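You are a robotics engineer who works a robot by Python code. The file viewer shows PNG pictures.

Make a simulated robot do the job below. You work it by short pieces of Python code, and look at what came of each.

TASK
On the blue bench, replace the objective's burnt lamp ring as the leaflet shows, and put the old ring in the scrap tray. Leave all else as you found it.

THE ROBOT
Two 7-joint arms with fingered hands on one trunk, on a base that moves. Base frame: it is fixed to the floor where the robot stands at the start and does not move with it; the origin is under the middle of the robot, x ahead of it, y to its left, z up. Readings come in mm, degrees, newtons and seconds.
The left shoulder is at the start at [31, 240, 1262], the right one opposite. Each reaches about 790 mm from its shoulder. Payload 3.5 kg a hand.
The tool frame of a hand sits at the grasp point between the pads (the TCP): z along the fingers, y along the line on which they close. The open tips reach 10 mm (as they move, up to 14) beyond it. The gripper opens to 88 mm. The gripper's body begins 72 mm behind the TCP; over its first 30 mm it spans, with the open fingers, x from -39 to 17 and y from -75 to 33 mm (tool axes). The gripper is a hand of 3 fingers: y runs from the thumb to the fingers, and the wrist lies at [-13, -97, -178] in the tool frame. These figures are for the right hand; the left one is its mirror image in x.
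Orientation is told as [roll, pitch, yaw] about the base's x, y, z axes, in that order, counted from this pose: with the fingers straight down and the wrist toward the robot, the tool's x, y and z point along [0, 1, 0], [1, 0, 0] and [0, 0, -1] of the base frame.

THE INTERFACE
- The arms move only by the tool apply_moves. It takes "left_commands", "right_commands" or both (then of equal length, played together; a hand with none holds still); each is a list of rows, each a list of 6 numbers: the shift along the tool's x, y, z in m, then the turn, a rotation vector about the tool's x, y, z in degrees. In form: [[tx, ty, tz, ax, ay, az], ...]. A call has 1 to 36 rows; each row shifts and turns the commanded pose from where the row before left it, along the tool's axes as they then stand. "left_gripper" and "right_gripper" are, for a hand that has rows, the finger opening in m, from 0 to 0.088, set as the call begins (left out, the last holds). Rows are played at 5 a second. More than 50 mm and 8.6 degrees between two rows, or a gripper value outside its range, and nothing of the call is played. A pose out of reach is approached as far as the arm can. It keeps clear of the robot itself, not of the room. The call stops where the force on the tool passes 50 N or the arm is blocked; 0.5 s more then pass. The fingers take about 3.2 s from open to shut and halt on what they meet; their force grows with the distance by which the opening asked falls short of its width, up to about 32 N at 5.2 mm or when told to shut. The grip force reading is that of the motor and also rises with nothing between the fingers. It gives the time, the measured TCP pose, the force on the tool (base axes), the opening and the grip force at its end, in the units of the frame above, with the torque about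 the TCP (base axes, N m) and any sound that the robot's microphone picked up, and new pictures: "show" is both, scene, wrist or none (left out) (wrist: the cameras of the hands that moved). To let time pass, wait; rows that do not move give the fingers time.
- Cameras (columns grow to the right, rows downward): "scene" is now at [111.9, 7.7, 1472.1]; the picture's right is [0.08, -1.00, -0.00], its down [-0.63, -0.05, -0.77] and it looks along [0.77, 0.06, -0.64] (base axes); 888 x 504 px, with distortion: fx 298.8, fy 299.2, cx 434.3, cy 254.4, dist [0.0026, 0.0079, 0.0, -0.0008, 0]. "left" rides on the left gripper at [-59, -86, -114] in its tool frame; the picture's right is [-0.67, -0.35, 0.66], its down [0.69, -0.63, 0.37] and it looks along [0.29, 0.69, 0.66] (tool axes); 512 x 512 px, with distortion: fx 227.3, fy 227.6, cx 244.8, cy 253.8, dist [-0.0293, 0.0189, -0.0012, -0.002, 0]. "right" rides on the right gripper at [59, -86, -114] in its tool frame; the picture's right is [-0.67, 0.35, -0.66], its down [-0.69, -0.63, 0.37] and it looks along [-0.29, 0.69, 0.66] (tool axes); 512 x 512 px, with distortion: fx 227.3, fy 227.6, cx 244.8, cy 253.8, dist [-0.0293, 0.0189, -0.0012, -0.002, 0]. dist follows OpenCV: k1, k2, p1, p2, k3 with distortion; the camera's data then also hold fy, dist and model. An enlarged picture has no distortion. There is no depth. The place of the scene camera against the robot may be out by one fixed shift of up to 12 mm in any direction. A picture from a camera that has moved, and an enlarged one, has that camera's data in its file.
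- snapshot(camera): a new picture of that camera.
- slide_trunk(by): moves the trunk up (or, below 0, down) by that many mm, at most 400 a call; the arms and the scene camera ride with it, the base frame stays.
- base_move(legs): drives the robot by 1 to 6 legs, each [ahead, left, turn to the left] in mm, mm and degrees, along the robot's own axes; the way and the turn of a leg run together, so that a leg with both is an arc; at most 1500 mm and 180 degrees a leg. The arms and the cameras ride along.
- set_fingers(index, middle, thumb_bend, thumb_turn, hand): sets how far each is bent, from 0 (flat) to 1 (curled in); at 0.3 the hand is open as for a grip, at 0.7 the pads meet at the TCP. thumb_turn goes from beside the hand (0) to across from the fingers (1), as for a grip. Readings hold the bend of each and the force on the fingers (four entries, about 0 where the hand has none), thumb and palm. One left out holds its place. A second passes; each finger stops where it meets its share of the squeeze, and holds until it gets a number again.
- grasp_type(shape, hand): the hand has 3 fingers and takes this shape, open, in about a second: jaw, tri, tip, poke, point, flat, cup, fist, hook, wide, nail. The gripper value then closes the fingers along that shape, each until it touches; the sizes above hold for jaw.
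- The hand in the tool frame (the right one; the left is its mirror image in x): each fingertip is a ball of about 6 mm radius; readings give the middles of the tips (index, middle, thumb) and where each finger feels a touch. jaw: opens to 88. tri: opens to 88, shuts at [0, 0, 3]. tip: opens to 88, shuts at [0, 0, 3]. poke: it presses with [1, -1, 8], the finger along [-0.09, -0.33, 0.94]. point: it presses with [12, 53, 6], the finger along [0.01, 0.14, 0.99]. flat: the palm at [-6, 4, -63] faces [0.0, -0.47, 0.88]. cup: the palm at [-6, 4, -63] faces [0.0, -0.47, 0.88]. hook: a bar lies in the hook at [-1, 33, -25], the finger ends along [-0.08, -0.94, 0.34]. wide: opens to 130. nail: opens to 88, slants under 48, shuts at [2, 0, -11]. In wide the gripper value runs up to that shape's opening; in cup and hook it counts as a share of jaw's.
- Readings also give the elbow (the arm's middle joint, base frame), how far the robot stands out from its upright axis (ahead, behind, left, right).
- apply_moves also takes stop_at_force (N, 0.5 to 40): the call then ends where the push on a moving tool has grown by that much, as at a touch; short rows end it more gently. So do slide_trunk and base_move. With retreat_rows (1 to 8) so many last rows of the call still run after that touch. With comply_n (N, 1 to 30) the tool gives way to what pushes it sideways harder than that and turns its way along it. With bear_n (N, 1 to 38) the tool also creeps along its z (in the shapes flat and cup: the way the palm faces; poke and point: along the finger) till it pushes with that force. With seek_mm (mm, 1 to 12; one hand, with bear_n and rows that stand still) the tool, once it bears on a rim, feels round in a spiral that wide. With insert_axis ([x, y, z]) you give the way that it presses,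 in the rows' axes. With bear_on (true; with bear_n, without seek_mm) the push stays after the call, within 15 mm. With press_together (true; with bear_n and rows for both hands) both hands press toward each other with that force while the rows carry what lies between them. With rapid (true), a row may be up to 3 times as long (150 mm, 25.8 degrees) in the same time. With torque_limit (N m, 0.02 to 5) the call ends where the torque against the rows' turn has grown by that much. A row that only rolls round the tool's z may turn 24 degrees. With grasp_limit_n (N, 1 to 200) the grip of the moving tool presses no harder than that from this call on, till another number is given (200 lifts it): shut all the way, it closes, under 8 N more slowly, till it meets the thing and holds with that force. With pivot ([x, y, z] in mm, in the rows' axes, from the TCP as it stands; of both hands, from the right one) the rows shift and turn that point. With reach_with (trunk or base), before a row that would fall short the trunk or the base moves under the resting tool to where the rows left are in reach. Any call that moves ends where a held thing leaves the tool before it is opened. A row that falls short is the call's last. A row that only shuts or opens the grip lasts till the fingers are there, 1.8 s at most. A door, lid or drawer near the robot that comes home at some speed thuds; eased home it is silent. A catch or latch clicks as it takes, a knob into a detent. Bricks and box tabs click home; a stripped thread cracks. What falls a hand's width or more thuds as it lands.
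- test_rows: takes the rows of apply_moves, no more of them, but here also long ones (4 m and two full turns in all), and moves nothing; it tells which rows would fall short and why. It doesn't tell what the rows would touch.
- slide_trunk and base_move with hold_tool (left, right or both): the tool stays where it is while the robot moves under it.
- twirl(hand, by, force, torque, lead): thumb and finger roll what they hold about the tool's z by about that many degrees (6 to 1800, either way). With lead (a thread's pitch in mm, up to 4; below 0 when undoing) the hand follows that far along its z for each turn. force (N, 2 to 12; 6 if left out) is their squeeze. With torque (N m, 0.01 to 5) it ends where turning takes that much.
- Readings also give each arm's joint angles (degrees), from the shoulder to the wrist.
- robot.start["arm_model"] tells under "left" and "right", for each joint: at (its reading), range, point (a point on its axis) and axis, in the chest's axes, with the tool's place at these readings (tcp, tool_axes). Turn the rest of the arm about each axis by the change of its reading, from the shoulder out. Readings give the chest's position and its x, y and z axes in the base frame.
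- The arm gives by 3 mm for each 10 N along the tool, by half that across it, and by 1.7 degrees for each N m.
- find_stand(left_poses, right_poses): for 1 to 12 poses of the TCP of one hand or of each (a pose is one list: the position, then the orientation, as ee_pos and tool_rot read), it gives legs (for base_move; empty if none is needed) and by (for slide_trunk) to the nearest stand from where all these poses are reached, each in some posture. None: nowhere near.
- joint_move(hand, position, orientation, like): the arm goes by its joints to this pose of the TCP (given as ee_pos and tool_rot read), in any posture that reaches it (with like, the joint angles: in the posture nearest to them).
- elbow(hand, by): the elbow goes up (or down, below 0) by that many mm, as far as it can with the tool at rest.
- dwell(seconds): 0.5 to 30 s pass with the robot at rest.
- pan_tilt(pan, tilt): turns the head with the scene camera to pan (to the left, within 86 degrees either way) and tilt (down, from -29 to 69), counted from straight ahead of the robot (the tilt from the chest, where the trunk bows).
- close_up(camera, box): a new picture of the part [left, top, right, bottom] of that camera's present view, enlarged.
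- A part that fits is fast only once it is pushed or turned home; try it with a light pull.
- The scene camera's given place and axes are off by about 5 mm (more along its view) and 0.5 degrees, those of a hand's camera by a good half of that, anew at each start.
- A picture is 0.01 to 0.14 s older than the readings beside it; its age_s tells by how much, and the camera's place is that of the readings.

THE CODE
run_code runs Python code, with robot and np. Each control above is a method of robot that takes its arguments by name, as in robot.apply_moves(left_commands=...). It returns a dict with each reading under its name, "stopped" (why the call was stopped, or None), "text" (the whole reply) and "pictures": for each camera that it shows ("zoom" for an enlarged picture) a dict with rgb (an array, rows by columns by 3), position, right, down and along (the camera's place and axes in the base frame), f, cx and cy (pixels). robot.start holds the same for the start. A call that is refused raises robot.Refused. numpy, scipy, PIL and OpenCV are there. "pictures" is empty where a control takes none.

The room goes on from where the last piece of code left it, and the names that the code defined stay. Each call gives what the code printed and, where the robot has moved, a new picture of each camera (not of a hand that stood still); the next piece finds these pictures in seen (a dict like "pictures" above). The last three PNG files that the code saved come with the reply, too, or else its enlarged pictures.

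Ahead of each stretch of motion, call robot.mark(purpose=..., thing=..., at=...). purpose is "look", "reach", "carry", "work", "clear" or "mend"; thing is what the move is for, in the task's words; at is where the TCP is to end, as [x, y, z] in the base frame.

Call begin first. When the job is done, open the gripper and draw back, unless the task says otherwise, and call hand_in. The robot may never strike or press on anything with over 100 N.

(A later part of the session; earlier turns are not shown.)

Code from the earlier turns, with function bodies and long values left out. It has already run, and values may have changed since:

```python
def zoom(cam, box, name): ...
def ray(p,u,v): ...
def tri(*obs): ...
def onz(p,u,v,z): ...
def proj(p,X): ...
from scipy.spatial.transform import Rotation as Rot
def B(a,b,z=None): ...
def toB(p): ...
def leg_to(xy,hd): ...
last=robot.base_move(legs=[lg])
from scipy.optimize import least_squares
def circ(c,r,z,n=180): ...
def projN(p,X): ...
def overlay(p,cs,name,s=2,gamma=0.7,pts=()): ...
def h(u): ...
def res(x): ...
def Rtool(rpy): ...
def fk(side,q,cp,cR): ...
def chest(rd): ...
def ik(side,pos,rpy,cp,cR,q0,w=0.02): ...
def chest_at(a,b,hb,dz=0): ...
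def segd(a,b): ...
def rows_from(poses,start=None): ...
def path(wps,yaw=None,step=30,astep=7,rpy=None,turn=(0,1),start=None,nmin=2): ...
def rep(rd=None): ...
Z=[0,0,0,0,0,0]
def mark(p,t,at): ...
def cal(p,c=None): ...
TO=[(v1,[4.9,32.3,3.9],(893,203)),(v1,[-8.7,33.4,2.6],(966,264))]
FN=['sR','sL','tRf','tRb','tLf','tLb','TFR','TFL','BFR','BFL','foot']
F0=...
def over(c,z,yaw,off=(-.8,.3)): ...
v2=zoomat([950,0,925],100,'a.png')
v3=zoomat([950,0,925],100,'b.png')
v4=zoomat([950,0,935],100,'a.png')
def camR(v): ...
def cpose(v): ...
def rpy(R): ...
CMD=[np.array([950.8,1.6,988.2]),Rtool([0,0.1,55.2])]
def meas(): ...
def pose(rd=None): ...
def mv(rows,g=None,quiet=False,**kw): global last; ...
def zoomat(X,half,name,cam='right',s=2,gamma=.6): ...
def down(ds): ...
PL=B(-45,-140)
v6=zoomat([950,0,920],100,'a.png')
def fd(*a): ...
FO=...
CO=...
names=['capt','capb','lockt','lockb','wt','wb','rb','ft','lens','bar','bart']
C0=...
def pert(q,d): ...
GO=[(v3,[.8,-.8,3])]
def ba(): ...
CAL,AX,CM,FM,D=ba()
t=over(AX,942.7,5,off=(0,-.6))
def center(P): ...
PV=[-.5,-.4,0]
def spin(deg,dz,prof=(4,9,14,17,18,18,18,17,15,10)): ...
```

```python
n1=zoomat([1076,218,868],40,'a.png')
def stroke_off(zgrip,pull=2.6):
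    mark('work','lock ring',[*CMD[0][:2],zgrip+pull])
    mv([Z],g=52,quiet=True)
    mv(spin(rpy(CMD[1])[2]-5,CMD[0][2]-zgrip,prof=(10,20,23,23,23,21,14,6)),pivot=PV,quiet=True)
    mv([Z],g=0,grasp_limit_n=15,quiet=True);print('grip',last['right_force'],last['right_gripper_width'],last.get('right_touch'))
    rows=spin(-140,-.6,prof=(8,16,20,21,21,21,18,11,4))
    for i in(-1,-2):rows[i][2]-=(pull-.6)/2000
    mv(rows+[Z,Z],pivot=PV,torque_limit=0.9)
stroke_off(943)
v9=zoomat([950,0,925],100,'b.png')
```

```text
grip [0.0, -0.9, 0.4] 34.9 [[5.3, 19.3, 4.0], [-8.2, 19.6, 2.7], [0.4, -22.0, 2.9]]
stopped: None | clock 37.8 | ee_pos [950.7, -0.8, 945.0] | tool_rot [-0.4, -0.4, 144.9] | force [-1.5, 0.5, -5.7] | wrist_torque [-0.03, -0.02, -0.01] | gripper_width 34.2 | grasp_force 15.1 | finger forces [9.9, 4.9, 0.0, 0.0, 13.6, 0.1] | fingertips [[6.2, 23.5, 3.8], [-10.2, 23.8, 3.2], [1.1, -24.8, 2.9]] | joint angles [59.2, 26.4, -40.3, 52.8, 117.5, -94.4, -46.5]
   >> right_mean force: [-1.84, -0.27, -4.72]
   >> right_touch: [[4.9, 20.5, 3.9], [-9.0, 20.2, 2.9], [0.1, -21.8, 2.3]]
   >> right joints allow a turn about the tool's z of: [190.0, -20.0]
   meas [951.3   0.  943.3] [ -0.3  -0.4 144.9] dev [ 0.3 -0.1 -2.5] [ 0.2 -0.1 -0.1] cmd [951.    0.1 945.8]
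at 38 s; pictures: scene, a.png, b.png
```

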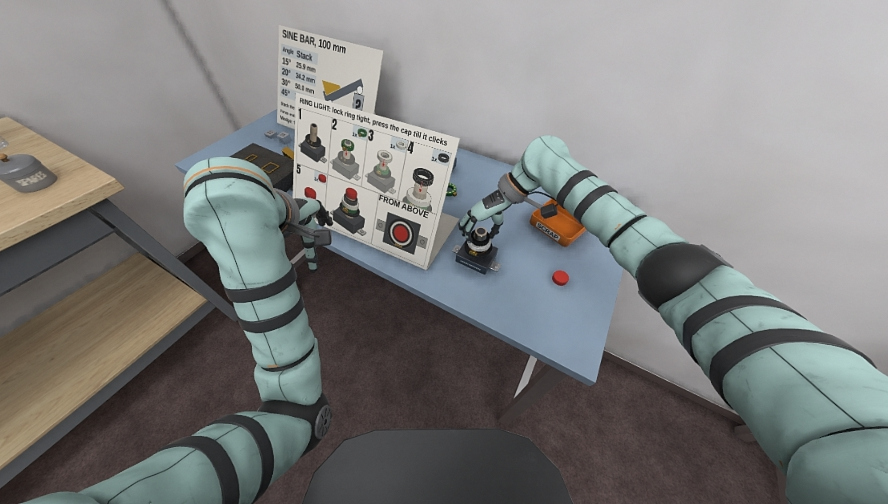

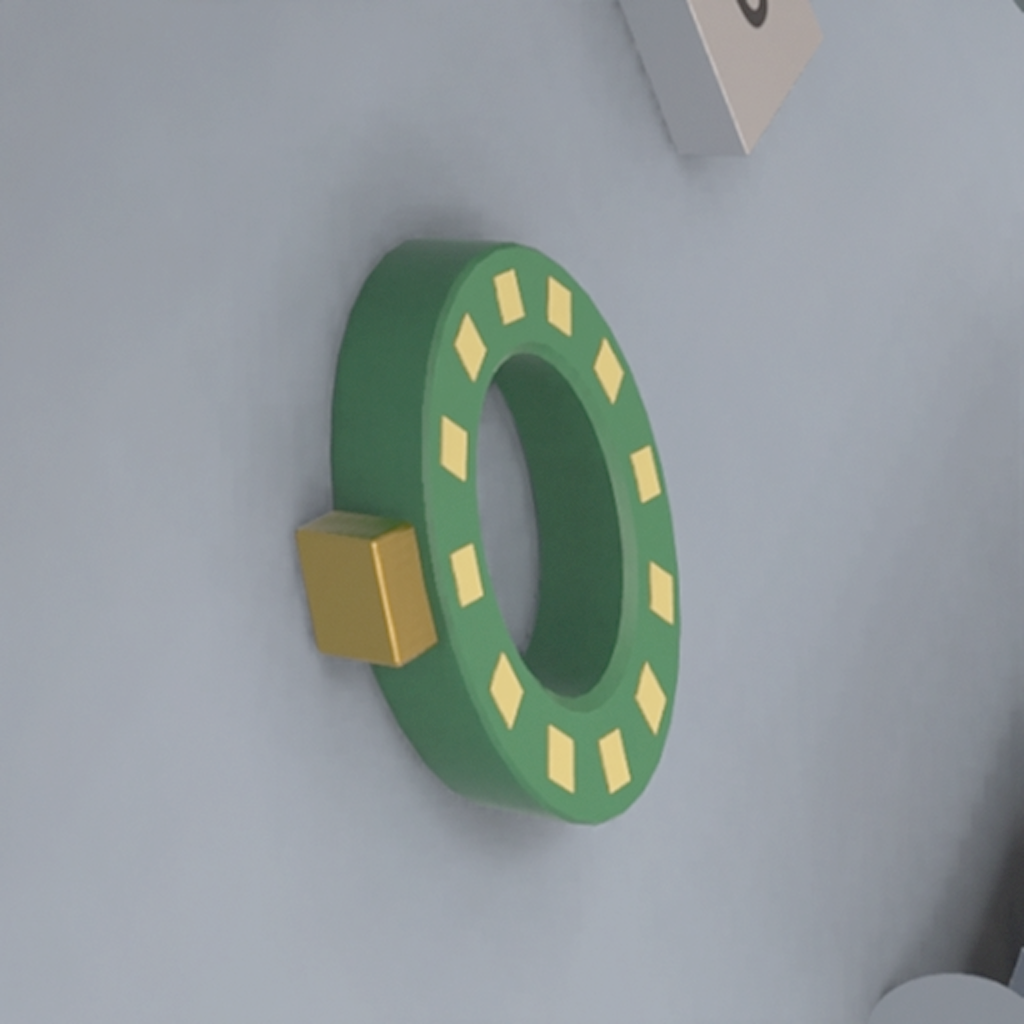

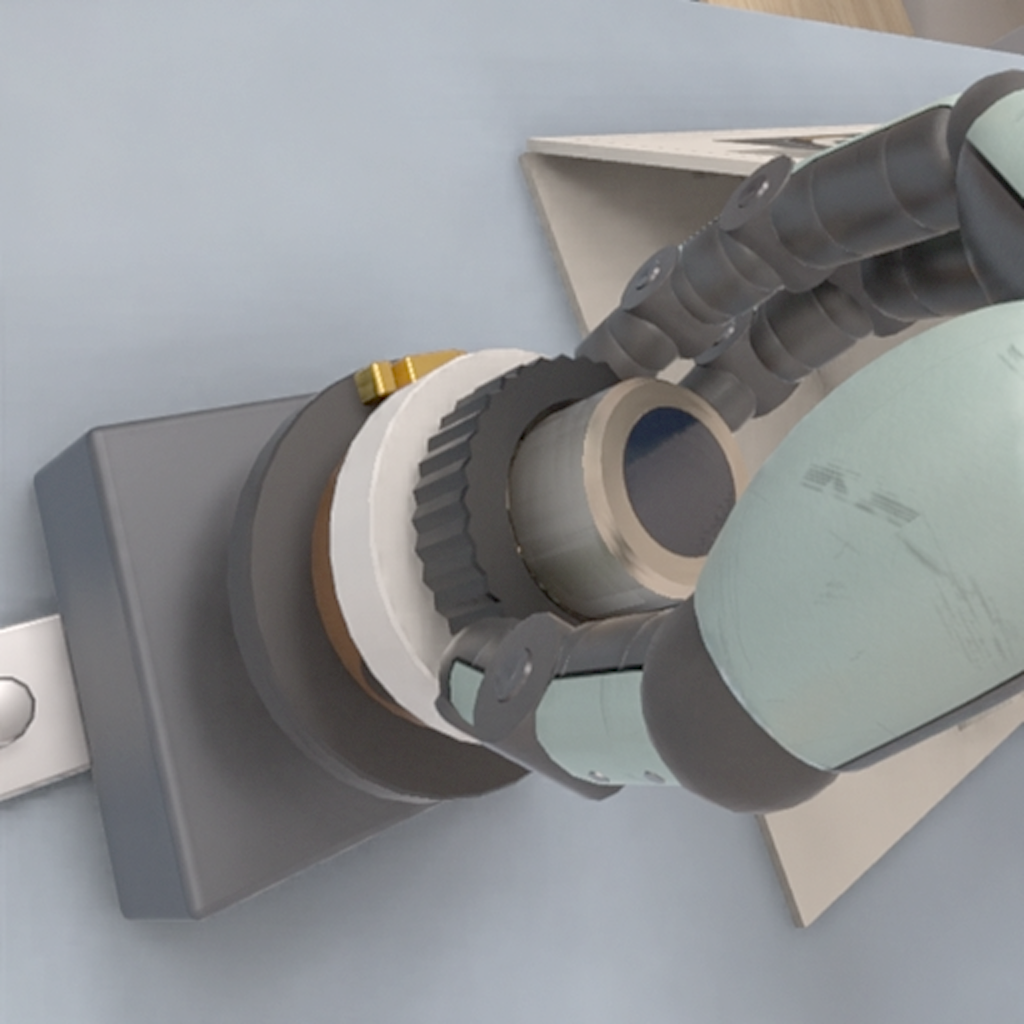

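```python
nst=2
for i in range(3):
    stroke_off(943.2+.2*i,pull=2.4);nst+=1
    if last['stopped'] or last['right_mean force'][2]>-1.8:break
print('strokes',nst)
v10=zoomat([950,0,925],100,'b.png')
```

```text
grip [2.6, 1.0, -0.2] 36.2 [[5.5, 20.1, 2.8], [-7.7, 19.7, 2.9], [0.9, -21.0, 1.8]]
stopped: None | clock 46.0 | ee_pos [950.2, -0.5, 945.3] | tool_rot [-0.3, -0.3, 145.0] | force [2.0, 0.5, -4.4] | wrist_torque [-0.02, -0.02, 0.0] | gripper_width 34.8 | grasp_force 14.5 | finger forces [7.6, 4.5, 0.1, 0.0, 12.9, 0.0] | fingertips [[5.5, 25.4, 2.8], [-9.1, 23.9, 4.1], [0.9, -26.1, 2.7]] | joint angles [60.4, 27.6, -44.0, 53.2, 119.9, -92.3, -47.2]
   >> right_mean force: [1.19, -0.17, -3.78]
   >> right_touch: [[5.0, 19.7, 3.1], [-8.6, 19.0, 4.1], [0.6, -21.8, 3.2]]
   >> right joints allow a turn about the tool's z of: [190.0, -20.0]
   meas [949.8   0.7 943.1] [ -0.3  -0.3 145. ] dev [-0.6  0.7 -3. ] [ 0.  -0.1 -0. ] cmd [950.5   0.1 946.1]
grip [1.4, 0.9, -1.1] 35.5 [[3.8, 20.3, 2.9], [-9.7, 20.8, 3.2], [-0.2, -20.7, 2.0]]
stopped: None | clock 54.0 | ee_pos [950.2, 1.2, 945.2] | tool_rot [-0.1, -0.5, 145.1] | force [-1.8, -1.0, -5.0] | wrist_torque [-0.05, -0.05, -0.03] | gripper_width 33.7 | grasp_force 14.6 | finger forces [9.0, 5.8, 0.0, 0.0, 14.1, 0.1] | fingertips [[5.0, 23.8, 3.2], [-9.7, 22.9, 3.9], [1.3, -25.6, 3.1]] | joint angles [61.5, 28.6, -47.2, 52.7, 122.5, -90.5, -48.3]
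   >> right_mean force: [-2.25, -1.81, -4.5]
   >> right_touch: [[4.5, 20.3, 2.9], [-9.1, 20.1, 3.9], [0.1, -22.1, 3.3]]
   >> right joints allow a turn about the tool's z of: [190.0, -20.0]
   meas [951.2   1.1 945. ] [ -0.2  -0.4 145.1] dev [ 0.7  0.6 -0.8] [ 0.   0.2 -0.1] cmd [950.5   0.5 945.8]
grip [0.2, -0.4, -0.6] 35.2 [[5.0, 20.4, 2.3], [-8.1, 20.6, 4.5], [1.0, -21.3, 2.8]]
stopped: None | clock 62.1 | ee_pos [951.3, 0.7, 945.1] | tool_rot [0.0, -0.6, 145.1] | force [3.0, 1.5, -3.2] | wrist_torque [-0.02, -0.1, -0.05] | gripper_width 35.2 | grasp_force 15.4 | finger forces [8.8, 5.0, 0.0, 0.0, 14.9, 0.1] | fingertips [[3.8, 23.9, 3.5], [-10.2, 22.8, 3.8], [1.5, -25.6, 1.4]] | joint angles [62.5, 29.6, -50.3, 52.8, 124.7, -88.5, -49.2]
   >> right_mean force: [2.54, 1.51, -3.75]
   >> right_touch: [[3.7, 21.1, 3.3], [-8.7, 19.2, 3.0], [1.0, -21.9, 1.8]]
   >> right joints allow a turn about the tool's z of: [190.0, -20.0]
   meas [951.4   1.6 945.5] [ -0.1  -0.6 144.8] dev [ 0.7  1.7 -1.4] [ 0.   0.3 -0.2] cmd [950.8  -0.1 946.9]
strokes 5
at 62 s; pictures: scene, b.png
```

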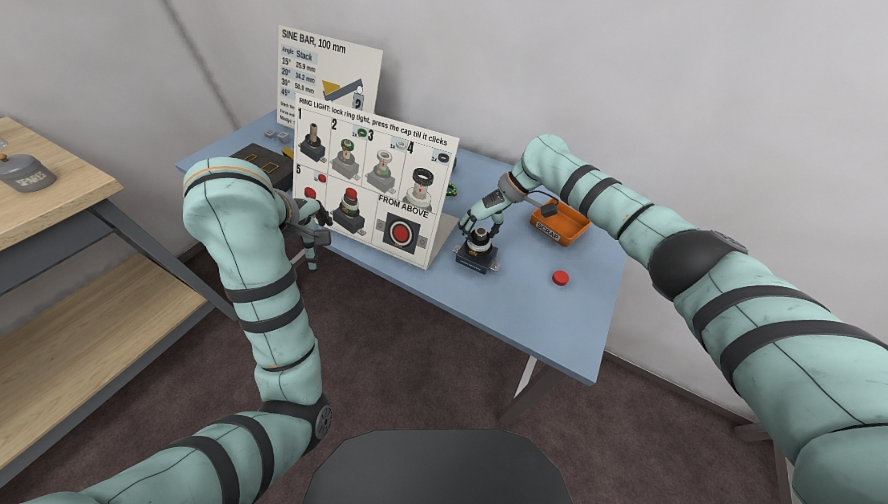

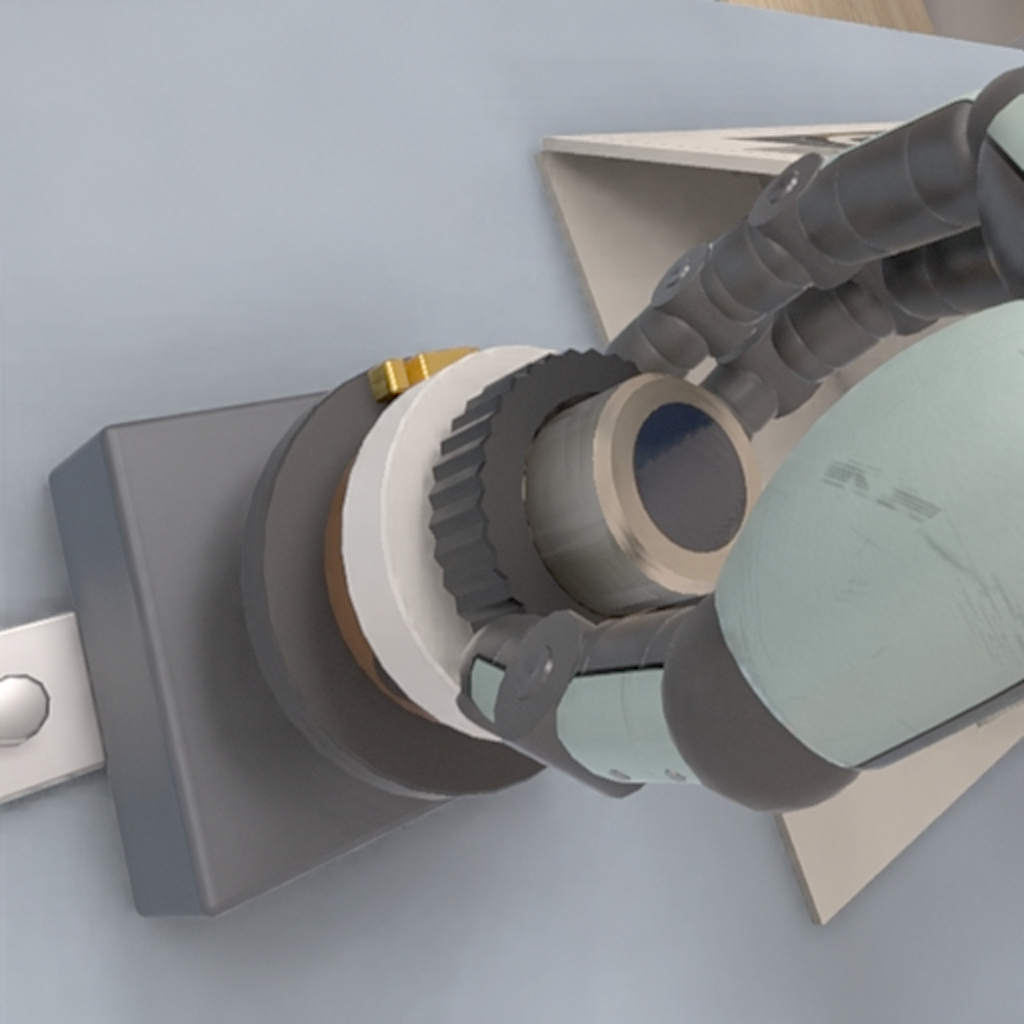

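```python
for i in range(2):
    stroke_off(944+.3*i,pull=2.4);nst+=1
    if last['stopped'] or last['right_mean force'][2]>-1.8:break
print('strokes',nst)
v11=zoomat([950,0,925],100,'b.png')
s4=zoomat([951,0,935],22,'a.png',cam='scene',s=1)
```

```text
grip [0.2, 0.8, 0.6] 36.0 [[4.4, 20.9, 3.1], [-7.6, 20.5, 3.0], [-0.3, -20.4, 2.8]]
stopped: None | clock 69.8 | ee_pos [951.5, 0.2, 946.3] | tool_rot [-0.3, -0.5, 144.9] | force [1.4, 0.8, -5.3] | wrist_torque [0.02, -0.03, -0.04] | gripper_width 34.7 | grasp_force 15.1 | finger forces [9.0, 4.7, 0.0, 0.1, 14.4, 0.0] | fingertips [[4.9, 24.3, 3.3], [-9.6, 24.4, 4.5], [-0.1, -25.2, 3.1]] | joint angles [63.4, 30.8, -53.2, 54.0, 126.4, -86.4, -49.6]
   >> right_mean force: [1.75, 0.13, -5.04]
   >> right_touch: [[4.5, 21.5, 3.0], [-7.3, 19.6, 3.1], [-0.1, -22.6, 2.8]]
   >> right joints allow a turn about the tool's z of: [190.0, -20.0]
   meas [950.5   0.8 945. ] [ -0.3  -0.5 145. ] dev [-0.2  0.8 -1.7] [ 0.1  0.  -0.1] cmd [950.7   0.1 946.7]
grip [1.6, 1.0, 0.6] 36.2 [[4.2, 21.0, 2.8], [-9.7, 21.2, 3.1], [0.8, -21.1, 1.8]]
stopped: None | clock 78.1 | ee_pos [950.9, -0.6, 946.0] | tool_rot [0.0, -0.4, 145.0] | force [0.1, -0.6, -6.2] | wrist_torque [-0.04, -0.04, -0.03] | gripper_width 34.3 | grasp_force 14.6 | finger forces [7.9, 4.7, 0.1, 0.1, 13.4, 0.0] | fingertips [[6.0, 22.9, 3.3], [-10.0, 22.8, 2.3], [1.4, -25.1, 2.4]] | joint angles [64.6, 31.2, -55.9, 53.2, 128.6, -85.5, -50.5]
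   >> right_mean force: [-0.13, -1.48, -4.75]
   >> right_touch: [[4.3, 20.3, 3.1], [-9.0, 19.7, 3.4], [0.0, -21.7, 2.7]]
   >> right joints allow a turn about the tool's z of: [160.0, -20.0]
   meas [950.5   0.9 945.8] [ -0.   -0.5 145.1] dev [ 1.1  0.5 -1.3] [-0.1  0.3  0.1] cmd [949.4   0.4 947.2]
strokes 7
at 78 s; pictures: scene, b.png, a.png
```

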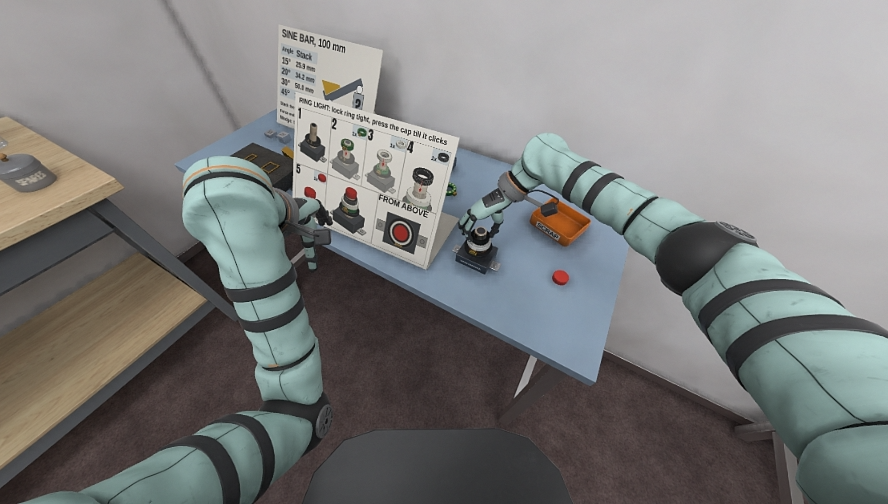

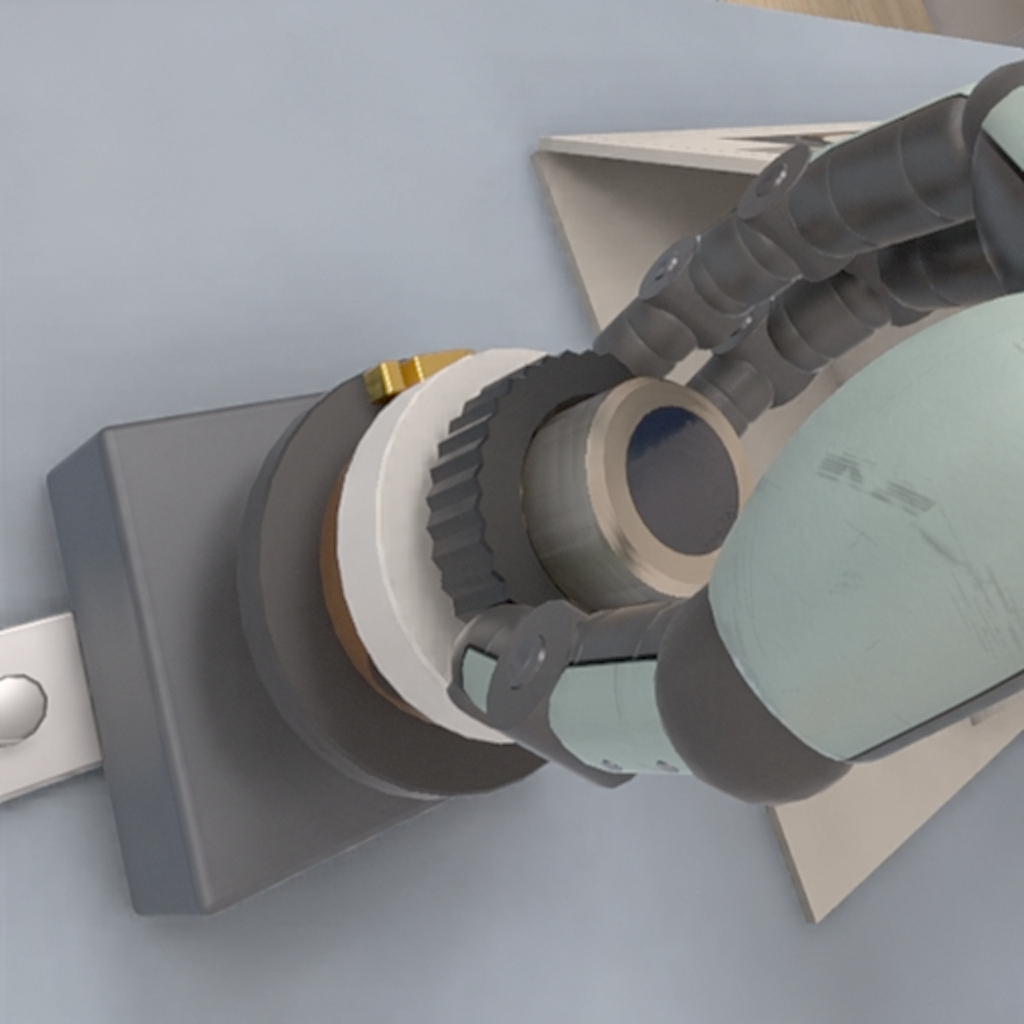

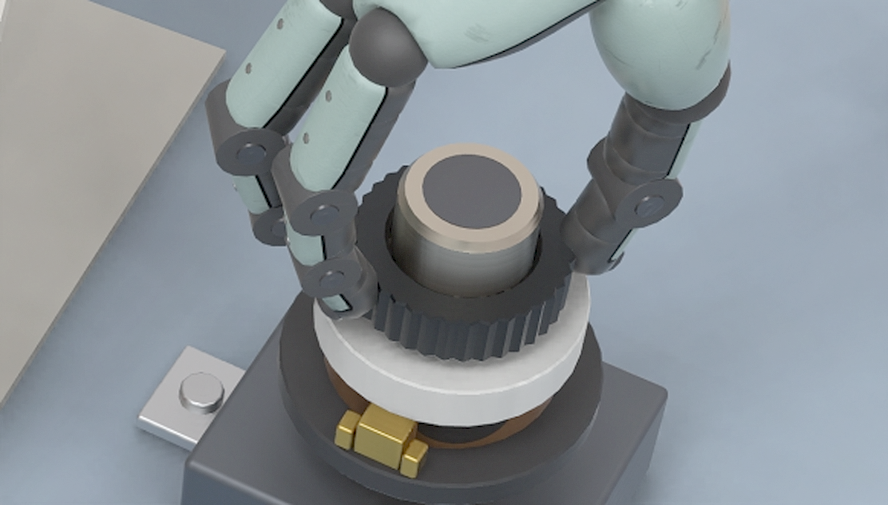

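```python
for i in range(2):
    stroke_off(944.6+.3*i,pull=2.4);nst+=1
    if last['stopped'] or last['right_mean force'][2]>-1.8:break
print('strokes',nst)
v12=zoomat([950,0,925],100,'b.png')
s4=zoomat([951,0,935],22,'a.png',cam='scene',s=1)
```

```text
grip [0.5, 1.9, 0.3] 34.4 [[4.8, 19.9, 3.0], [-7.8, 19.7, 3.8], [-1.0, -22.8, 2.8]]
stopped: None | clock 86.0 | ee_pos [949.8, -0.8, 946.1] | tool_rot [-0.3, -0.3, 145.0] | force [-1.8, -2.4, -3.9] | wrist_torque [0.05, 0.03, -0.07] | gripper_width 33.3 | grasp_force 14.9 | finger forces [9.4, 5.7, 0.0, 0.0, 15.3, 0.0] | fingertips [[5.6, 23.2, 3.7], [-10.1, 22.6, 3.7], [1.2, -25.7, 2.7]] | joint angles [65.2, 32.1, -58.2, 54.1, 129.9, -83.6, -51.2]
   >> right_mean force: [-1.78, -3.1, -3.95]
   >> right_touch: [[4.5, 21.0, 4.9], [-7.9, 19.3, 4.1], [0.0, -21.9, 3.4]]
   >> right joints allow a turn about the tool's z of: [160.0, -20.0]
   meas [950.3  -1.6 945.1] [ -0.2  -0.4 145. ] dev [ 0.  -2.1 -1.9] [0.1 0.2 0.1] cmd [950.3   0.5 947.1]
grip [0.7, 0.7, 0.3] 35.8 [[4.6, 21.3, 3.4], [-7.5, 19.8, 3.0], [0.1, -21.5, 2.1]]
stopped: None | clock 93.9 | ee_pos [950.1, 0.3, 948.1] | tool_rot [-0.2, -0.2, 144.8] | force [0.9, -1.3, -3.1] | wrist_torque [-0.03, 0.01, -0.05] | gripper_width 33.9 | grasp_force 15.0 | finger forces [8.4, 5.7, 0.0, 0.1, 15.5, 0.0] | fingertips [[4.8, 23.9, 3.8], [-9.9, 23.6, 4.9], [0.2, -24.8, 3.0]] | joint angles [66.4, 32.7, -60.7, 54.0, 131.7, -82.2, -51.8]
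   >> right_mean force: [1.1, -0.54, -5.08]
   >> right_touch: [[4.4, 21.3, 3.6], [-8.0, 20.0, 4.2], [1.7, -21.9, 2.4]]
   >> right joints allow a turn about the tool's z of: [160.0, -20.0]
   meas [950.9  -0.2 946.3] [ -0.3  -0.3 144.8] dev [ 0.4 -0.  -1.7] [ 0.  -0.  -0.2] cmd [950.6  -0.2 948. ]
strokes 9
at 94 s; pictures: scene, b.png, a.png
```

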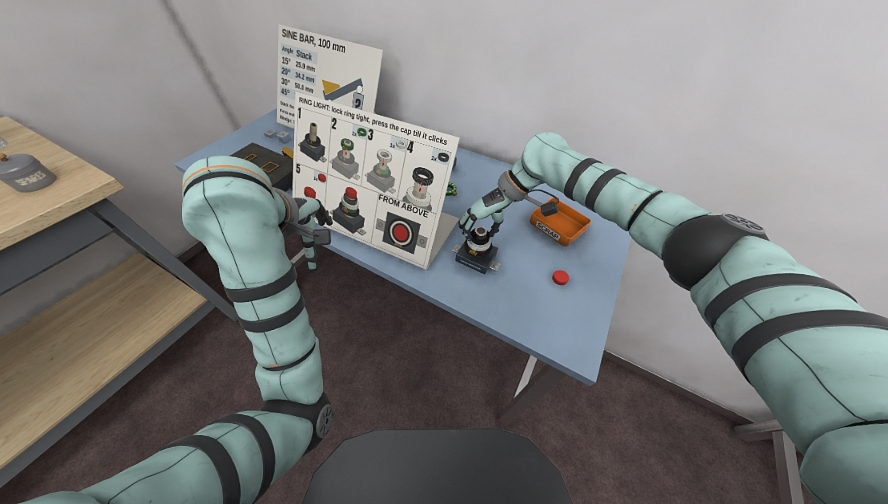

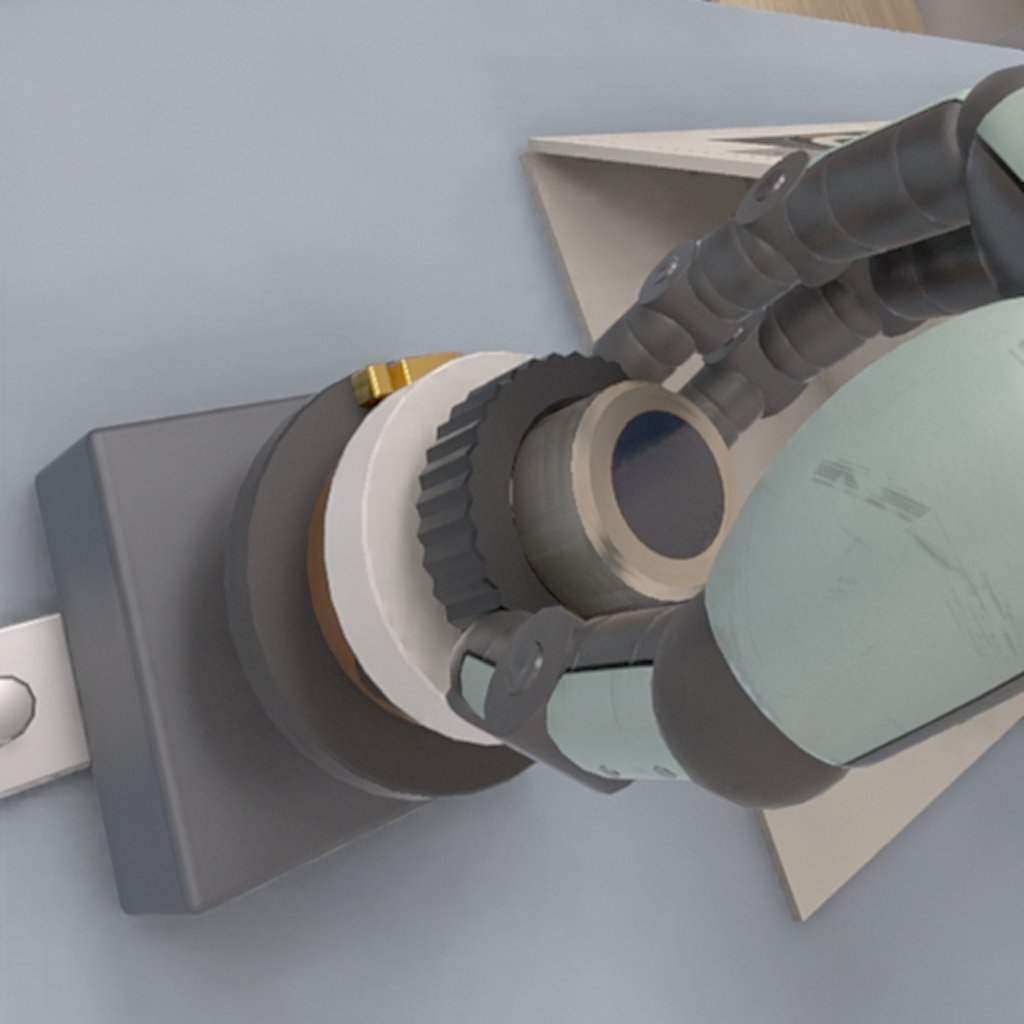

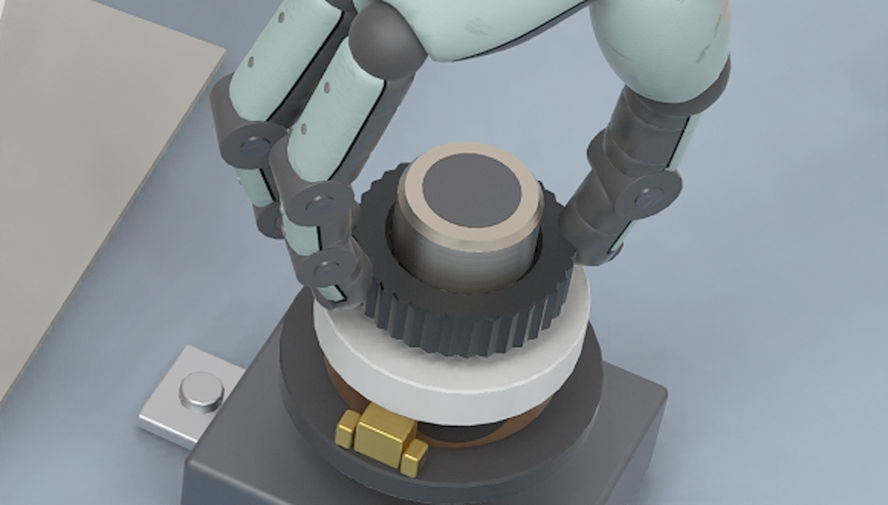

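```python
total=1260
def stroke_off(zgrip,pull=2.4,lo=-8,sw=160):
    global total
    mark('work','lock ring',[*CMD[0][:2],zgrip+pull])
    mv([Z],g=49,quiet=True)
    mv(spin(rpy(CMD[1])[2]-lo,CMD[0][2]-zgrip,prof=(10,20,23,23,23,23,19,13,6)),pivot=PV,quiet=True)
    print('open',last['stopped'],last['right_force'],last['right_tool_rot'],last['right_joint angles'])
    mv([Z],g=0,grasp_limit_n=15,quiet=True)
    rows=spin(-sw,-.5,prof=(8,16,21,22,22,22,20,16,9,4))
    for i in(-1,-2):rows[i][2]-=(pull-.5)/2000
    mv(rows+[Z,Z],pivot=PV,torque_limit=0.9);total+=sw
for i in range(3):
    stroke_off(945.5+.4*i);nst+=1
    if last['stopped'] or last['right_mean force'][2]>-1.8:break
print('strokes',nst,total)
v12=zoomat([950,0,925],100,'b.png')
s4=zoomat([951,0,935],22,'a.png',cam='scene',s=1)
```

```text
open None [-0.3, -0.1, -0.6] [0.1, 0.2, -7.9] [69.4, 23.1, -70.3, 73.4, 82.1, -125.0, 160.1]
stopped: None | clock 101.8 | ee_pos [952.2, 1.1, 947.5] | tool_rot [-0.2, -0.3, 152.2] | force [3.1, 0.7, -6.0] | wrist_torque [0.0, -0.06, -0.03] | gripper_width 34.9 | grasp_force 14.9 | finger forces [8.5, 4.6, 0.0, 0.0, 14.4, 0.1] | fingertips [[4.4, 24.5, 2.9], [-8.9, 24.5, 3.1], [-0.5, -25.5, 1.8]] | joint angles [68.4, 29.9, -61.4, 47.6, 136.4, -89.2, -58.3]
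   >> right_mean force: [2.75, 0.82, -5.29]
   >> right_touch: [[4.6, 21.6, 3.2], [-7.7, 19.7, 2.9], [1.8, -21.9, 1.6]]
   >> right joints allow a turn about the tool's z of: [170.0, -10.0]
   meas [950.6   1.1 947.1] [ -0.3  -0.3 152.1] dev [ 0.6  0.9 -1. ] [0.2 0.  0. ] cmd [950.    0.2 948.1]
open None [-0.2, -0.4, 0.3] [0.4, 0.2, -8.1] [69.0, 23.2, -69.5, 73.6, 81.6, -125.3, 160.1]
stopped: None | clock 110.3 | ee_pos [949.9, -0.3, 949.8] | tool_rot [-0.2, -0.4, 151.9] | force [1.5, -1.9, -0.1] | wrist_torque [0.01, -0.01, -0.01] | gripper_width 36.2 | grasp_force 10.4 | finger forces [5.6, 2.4, 0.0, 0.0, 9.5, 0.1] | fingertips [[6.2, 23.1, 3.4], [-9.8, 23.2, 3.2], [0.0, -26.7, 2.9]] | joint angles [68.3, 29.8, -60.7, 47.7, 136.1, -89.6, -57.9]
   >> right_mean force: [0.53, -1.52, -1.01]
   >> right_touch: [[5.7, 19.9, 3.4], [-8.4, 20.1, 3.1], [-0.9, -22.2, 2.5]]
   >> right joints allow a turn about the tool's z of: [170.0, -20.0]
   meas [951.2   0.3 950.5] [ -0.3  -0.4 152.1] dev [0.7 0.6 1.8] [ 0.2 -0.   0.1] cmd [950.7  -0.1 949.4]
strokes 11 1580
at 110 s; pictures: scene, right, b.png, a.png
```

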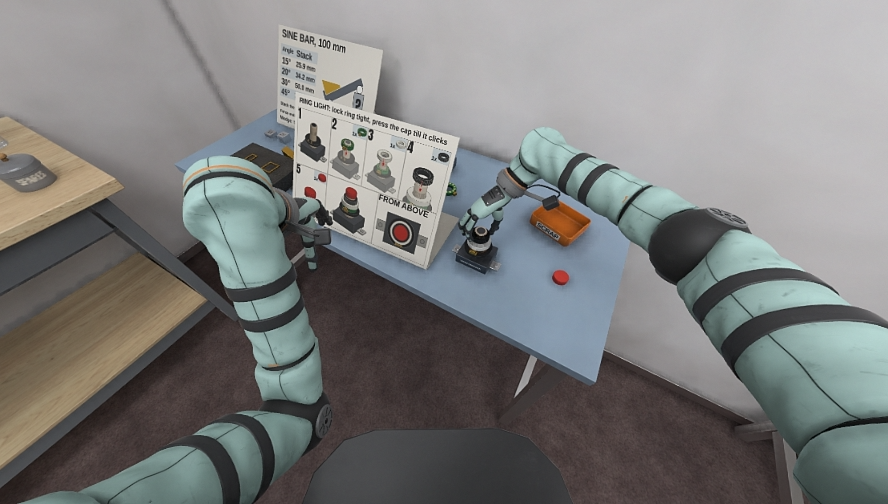

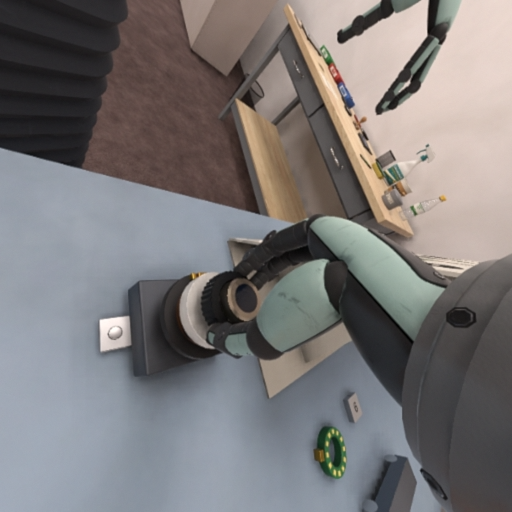

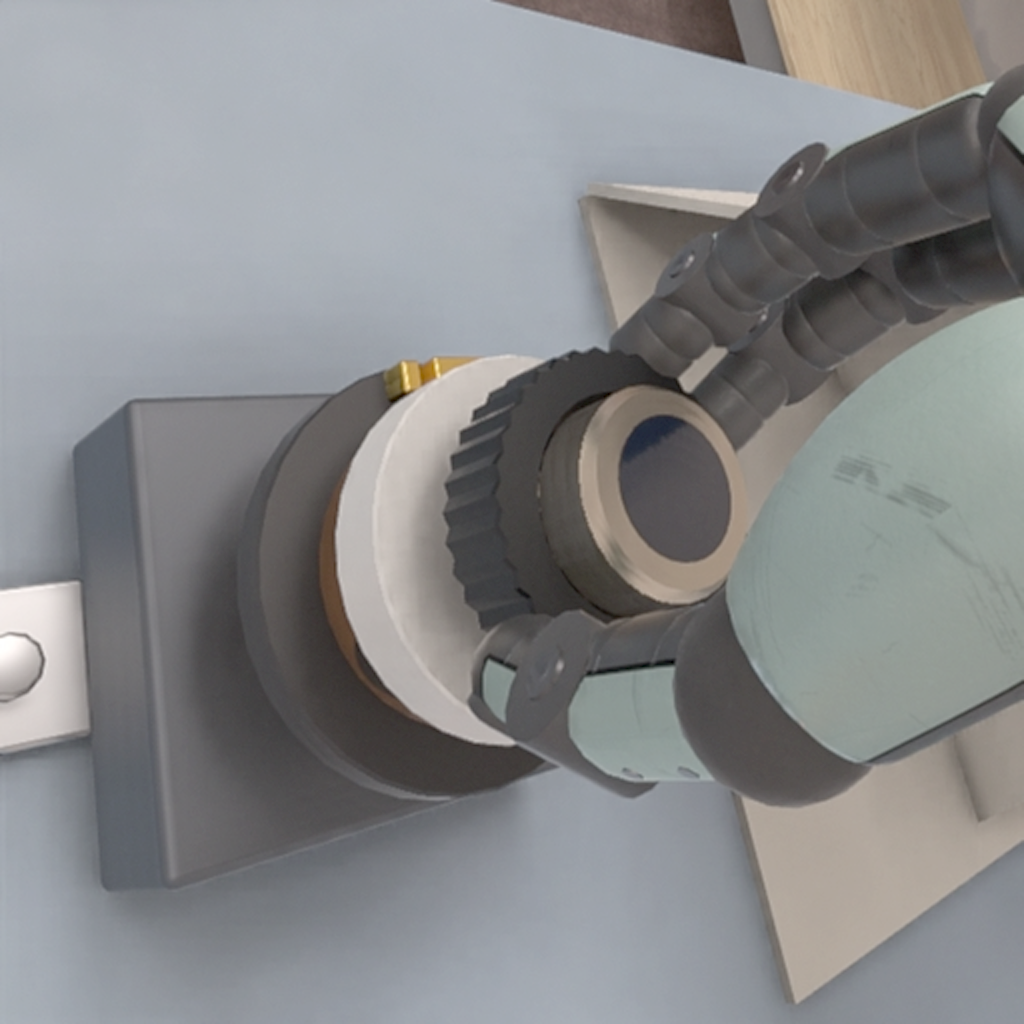

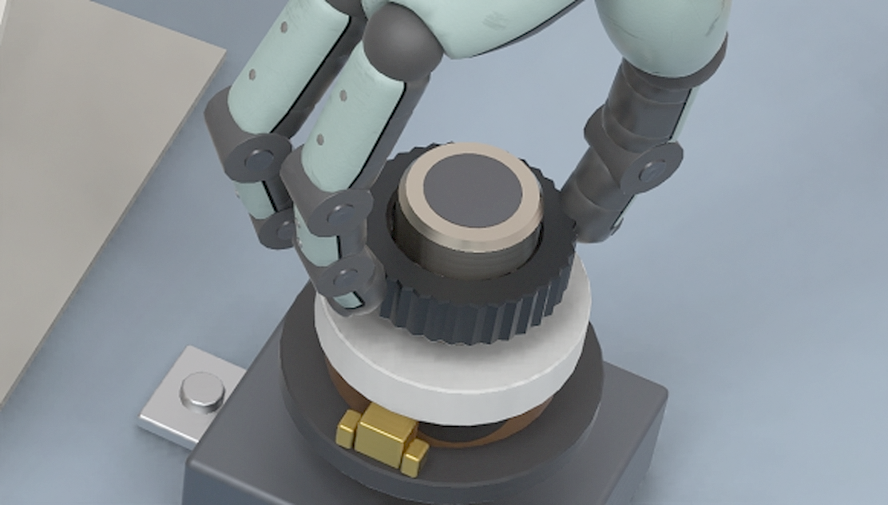

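```python
mark('carry','lock ring',[*PL,872])
mv(path([CMD[0]+[.2,-.3,31]],step=5),stop_at_force=8)
v13=zoomat([950,0,950],100,'b.png')
```

```text
stopped: None | clock 112.4 | ee_pos [951.3, 0.6, 981.8] | tool_rot [-0.2, -0.5, 151.8] | force [-0.2, -0.5, -0.2] | wrist_torque [-0.01, 0.01, 0.0] | gripper_width 36.1 | grasp_force 10.1 | finger forces [5.6, 3.3, 0.1, 0.0, 8.1, 0.1] | fingertips [[4.1, 23.9, 3.7], [-9.8, 23.2, 3.2], [0.0, -26.7, 2.9]] | joint angles [70.1, 32.4, -60.0, 51.8, 137.5, -91.4, -53.5]
   >> right_touch: [[4.5, 21.0, 4.3], [-9.6, 21.0, 3.3], [-0.5, -22.0, 1.9]]
   >> right joints allow a turn about the tool's z of: [170.0, -20.0]
   meas [950.1   0.3 980.3] [ -0.4  -0.5 152. ] dev [-0.8  0.7 -0. ] [ 0.2  0.  -0. ] cmd [950.6  -0.1 980.3]
at 112 s; pictures: scene, right, b.png
```

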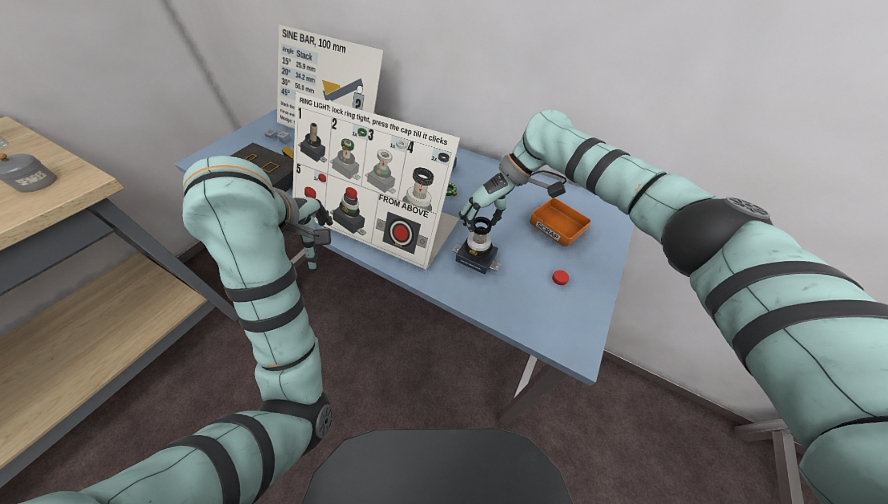

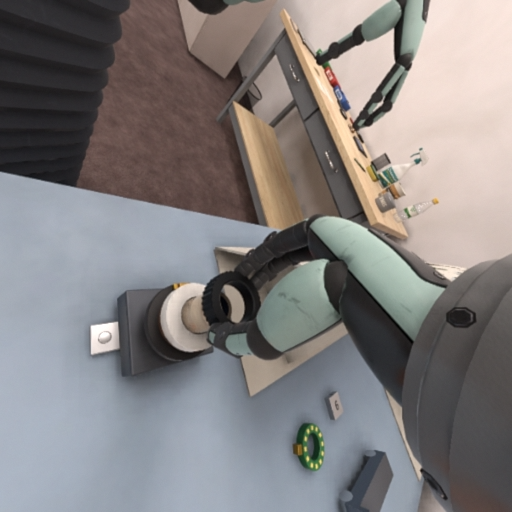

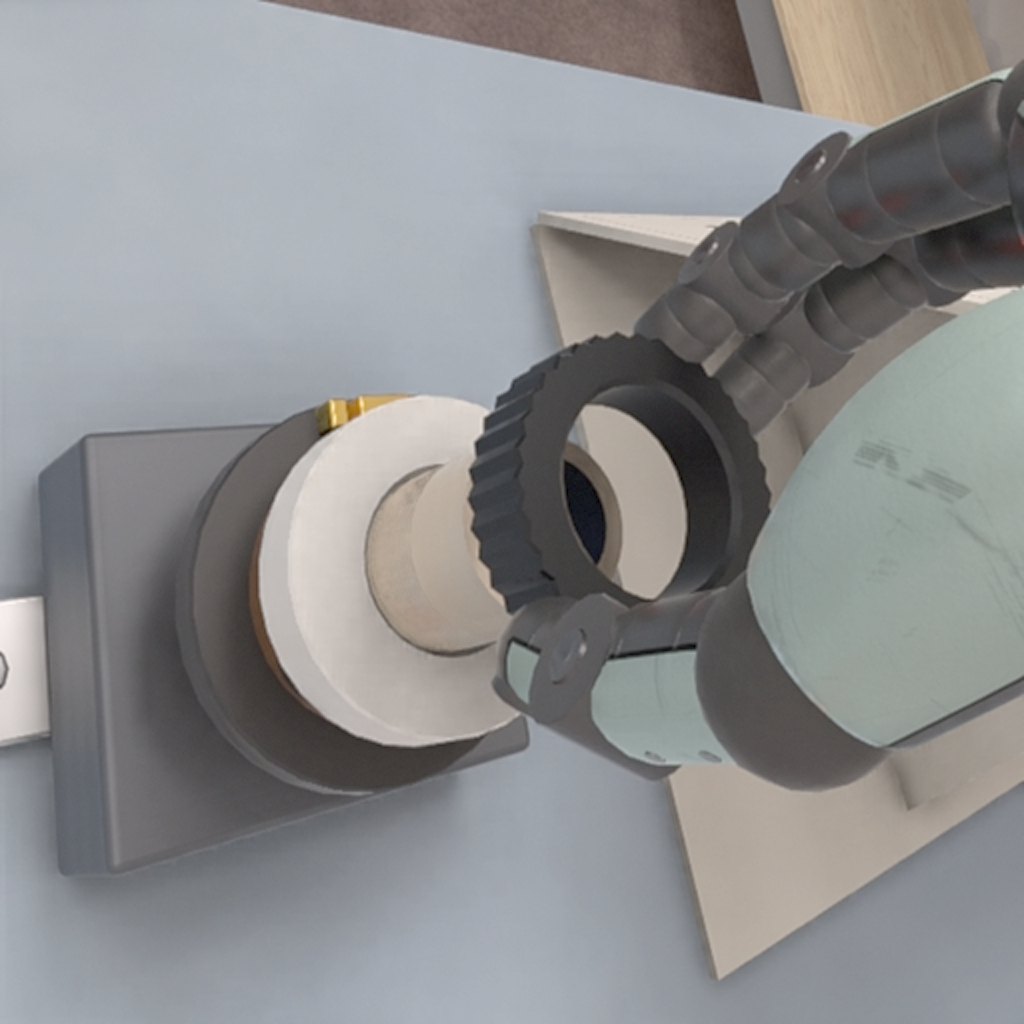

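```python
n2=zoomat([1076,218,868],40,None)
mv(path([[951,-55,988],[*PL,955],[*PL,878]],yaw=105,step=36,turn=(0,.9)))
mv(down([1.5]*8),stop_at_force=2.5)
v14=zoomat([*PL,866],80,'a.png')
LOCK_POSE=pose()
```

```text
stopped: None | clock 115.4 | ee_pos [950.2, -145.5, 879.9] | tool_rot [0.0, 0.0, 105.1] | force [-0.3, 0.3, -0.7] | wrist_torque [0.0, 0.02, 0.01] | gripper_width 36.4 | grasp_force 10.7 | finger forces [5.2, 3.1, 0.0, 0.0, 8.2, 0.1] | fingertips [[6.5, 24.1, 3.8], [-9.8, 23.2, 3.2], [0.0, -25.1, 1.6]] | joint angles [44.4, 62.8, -66.5, 101.1, 87.6, -39.6, -5.3]
   >> right_touch: [[5.1, 21.6, 3.7], [-9.5, 19.2, 3.1], [-1.2, -21.2, 1.9]]
   >> right joints allow a turn about the tool's z of: [150.0, -230.0]
   meas [ 949.3 -146.9  879. ] [ -0.    0.1 105.1] dev [-2.   0.1  1. ] [-0.1 -0.   0.1] cmd [ 950.6 -146.9  878.4]
stopped: stopped in row 8 (right hand): the force on the tool changed by as much as was asked; the commanded pose now lies on the row's line, as far along as the tool got | clock 117.5 | ee_pos [951.1, -145.8, 871.9] | tool_rot [0.0, 0.0, 105.1] | force [-0.5, -1.1, 0.5] | wrist_torque [-0.03, 0.01, -0.01] | gripper_width 36.6 | grasp_force 12.3 | finger forces [7.0, 3.3, 0.0, 0.1, 9.7, 0.0] | fingertips [[4.8, 24.7, 2.6], [-9.8, 23.2, 3.2], [0.0, -25.1, 1.6]] | joint angles [43.9, 61.8, -66.6, 99.8, 87.4, -38.9, -6.5]
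   >> right_touch: [[4.4, 20.5, 3.3], [-9.2, 19.7, 3.2], [-0.9, -21.0, 2.2]]
   >> right joints allow a turn about the tool's z of: [160.0, -230.0]
   >> stopped in row 8 (right hand): the force on the tool changed by as much as was asked; the commanded pose now lies on the row's line, as far along as the tool got
   meas [ 951.6 -145.6  871.2] [ -0.    0.1 105. ] dev [1.  1.3 4.8] [-0.  -0.  -0.1] cmd [ 951.6 -145.6  871.2]
at 117 s; pictures: scene, right, a.png
```

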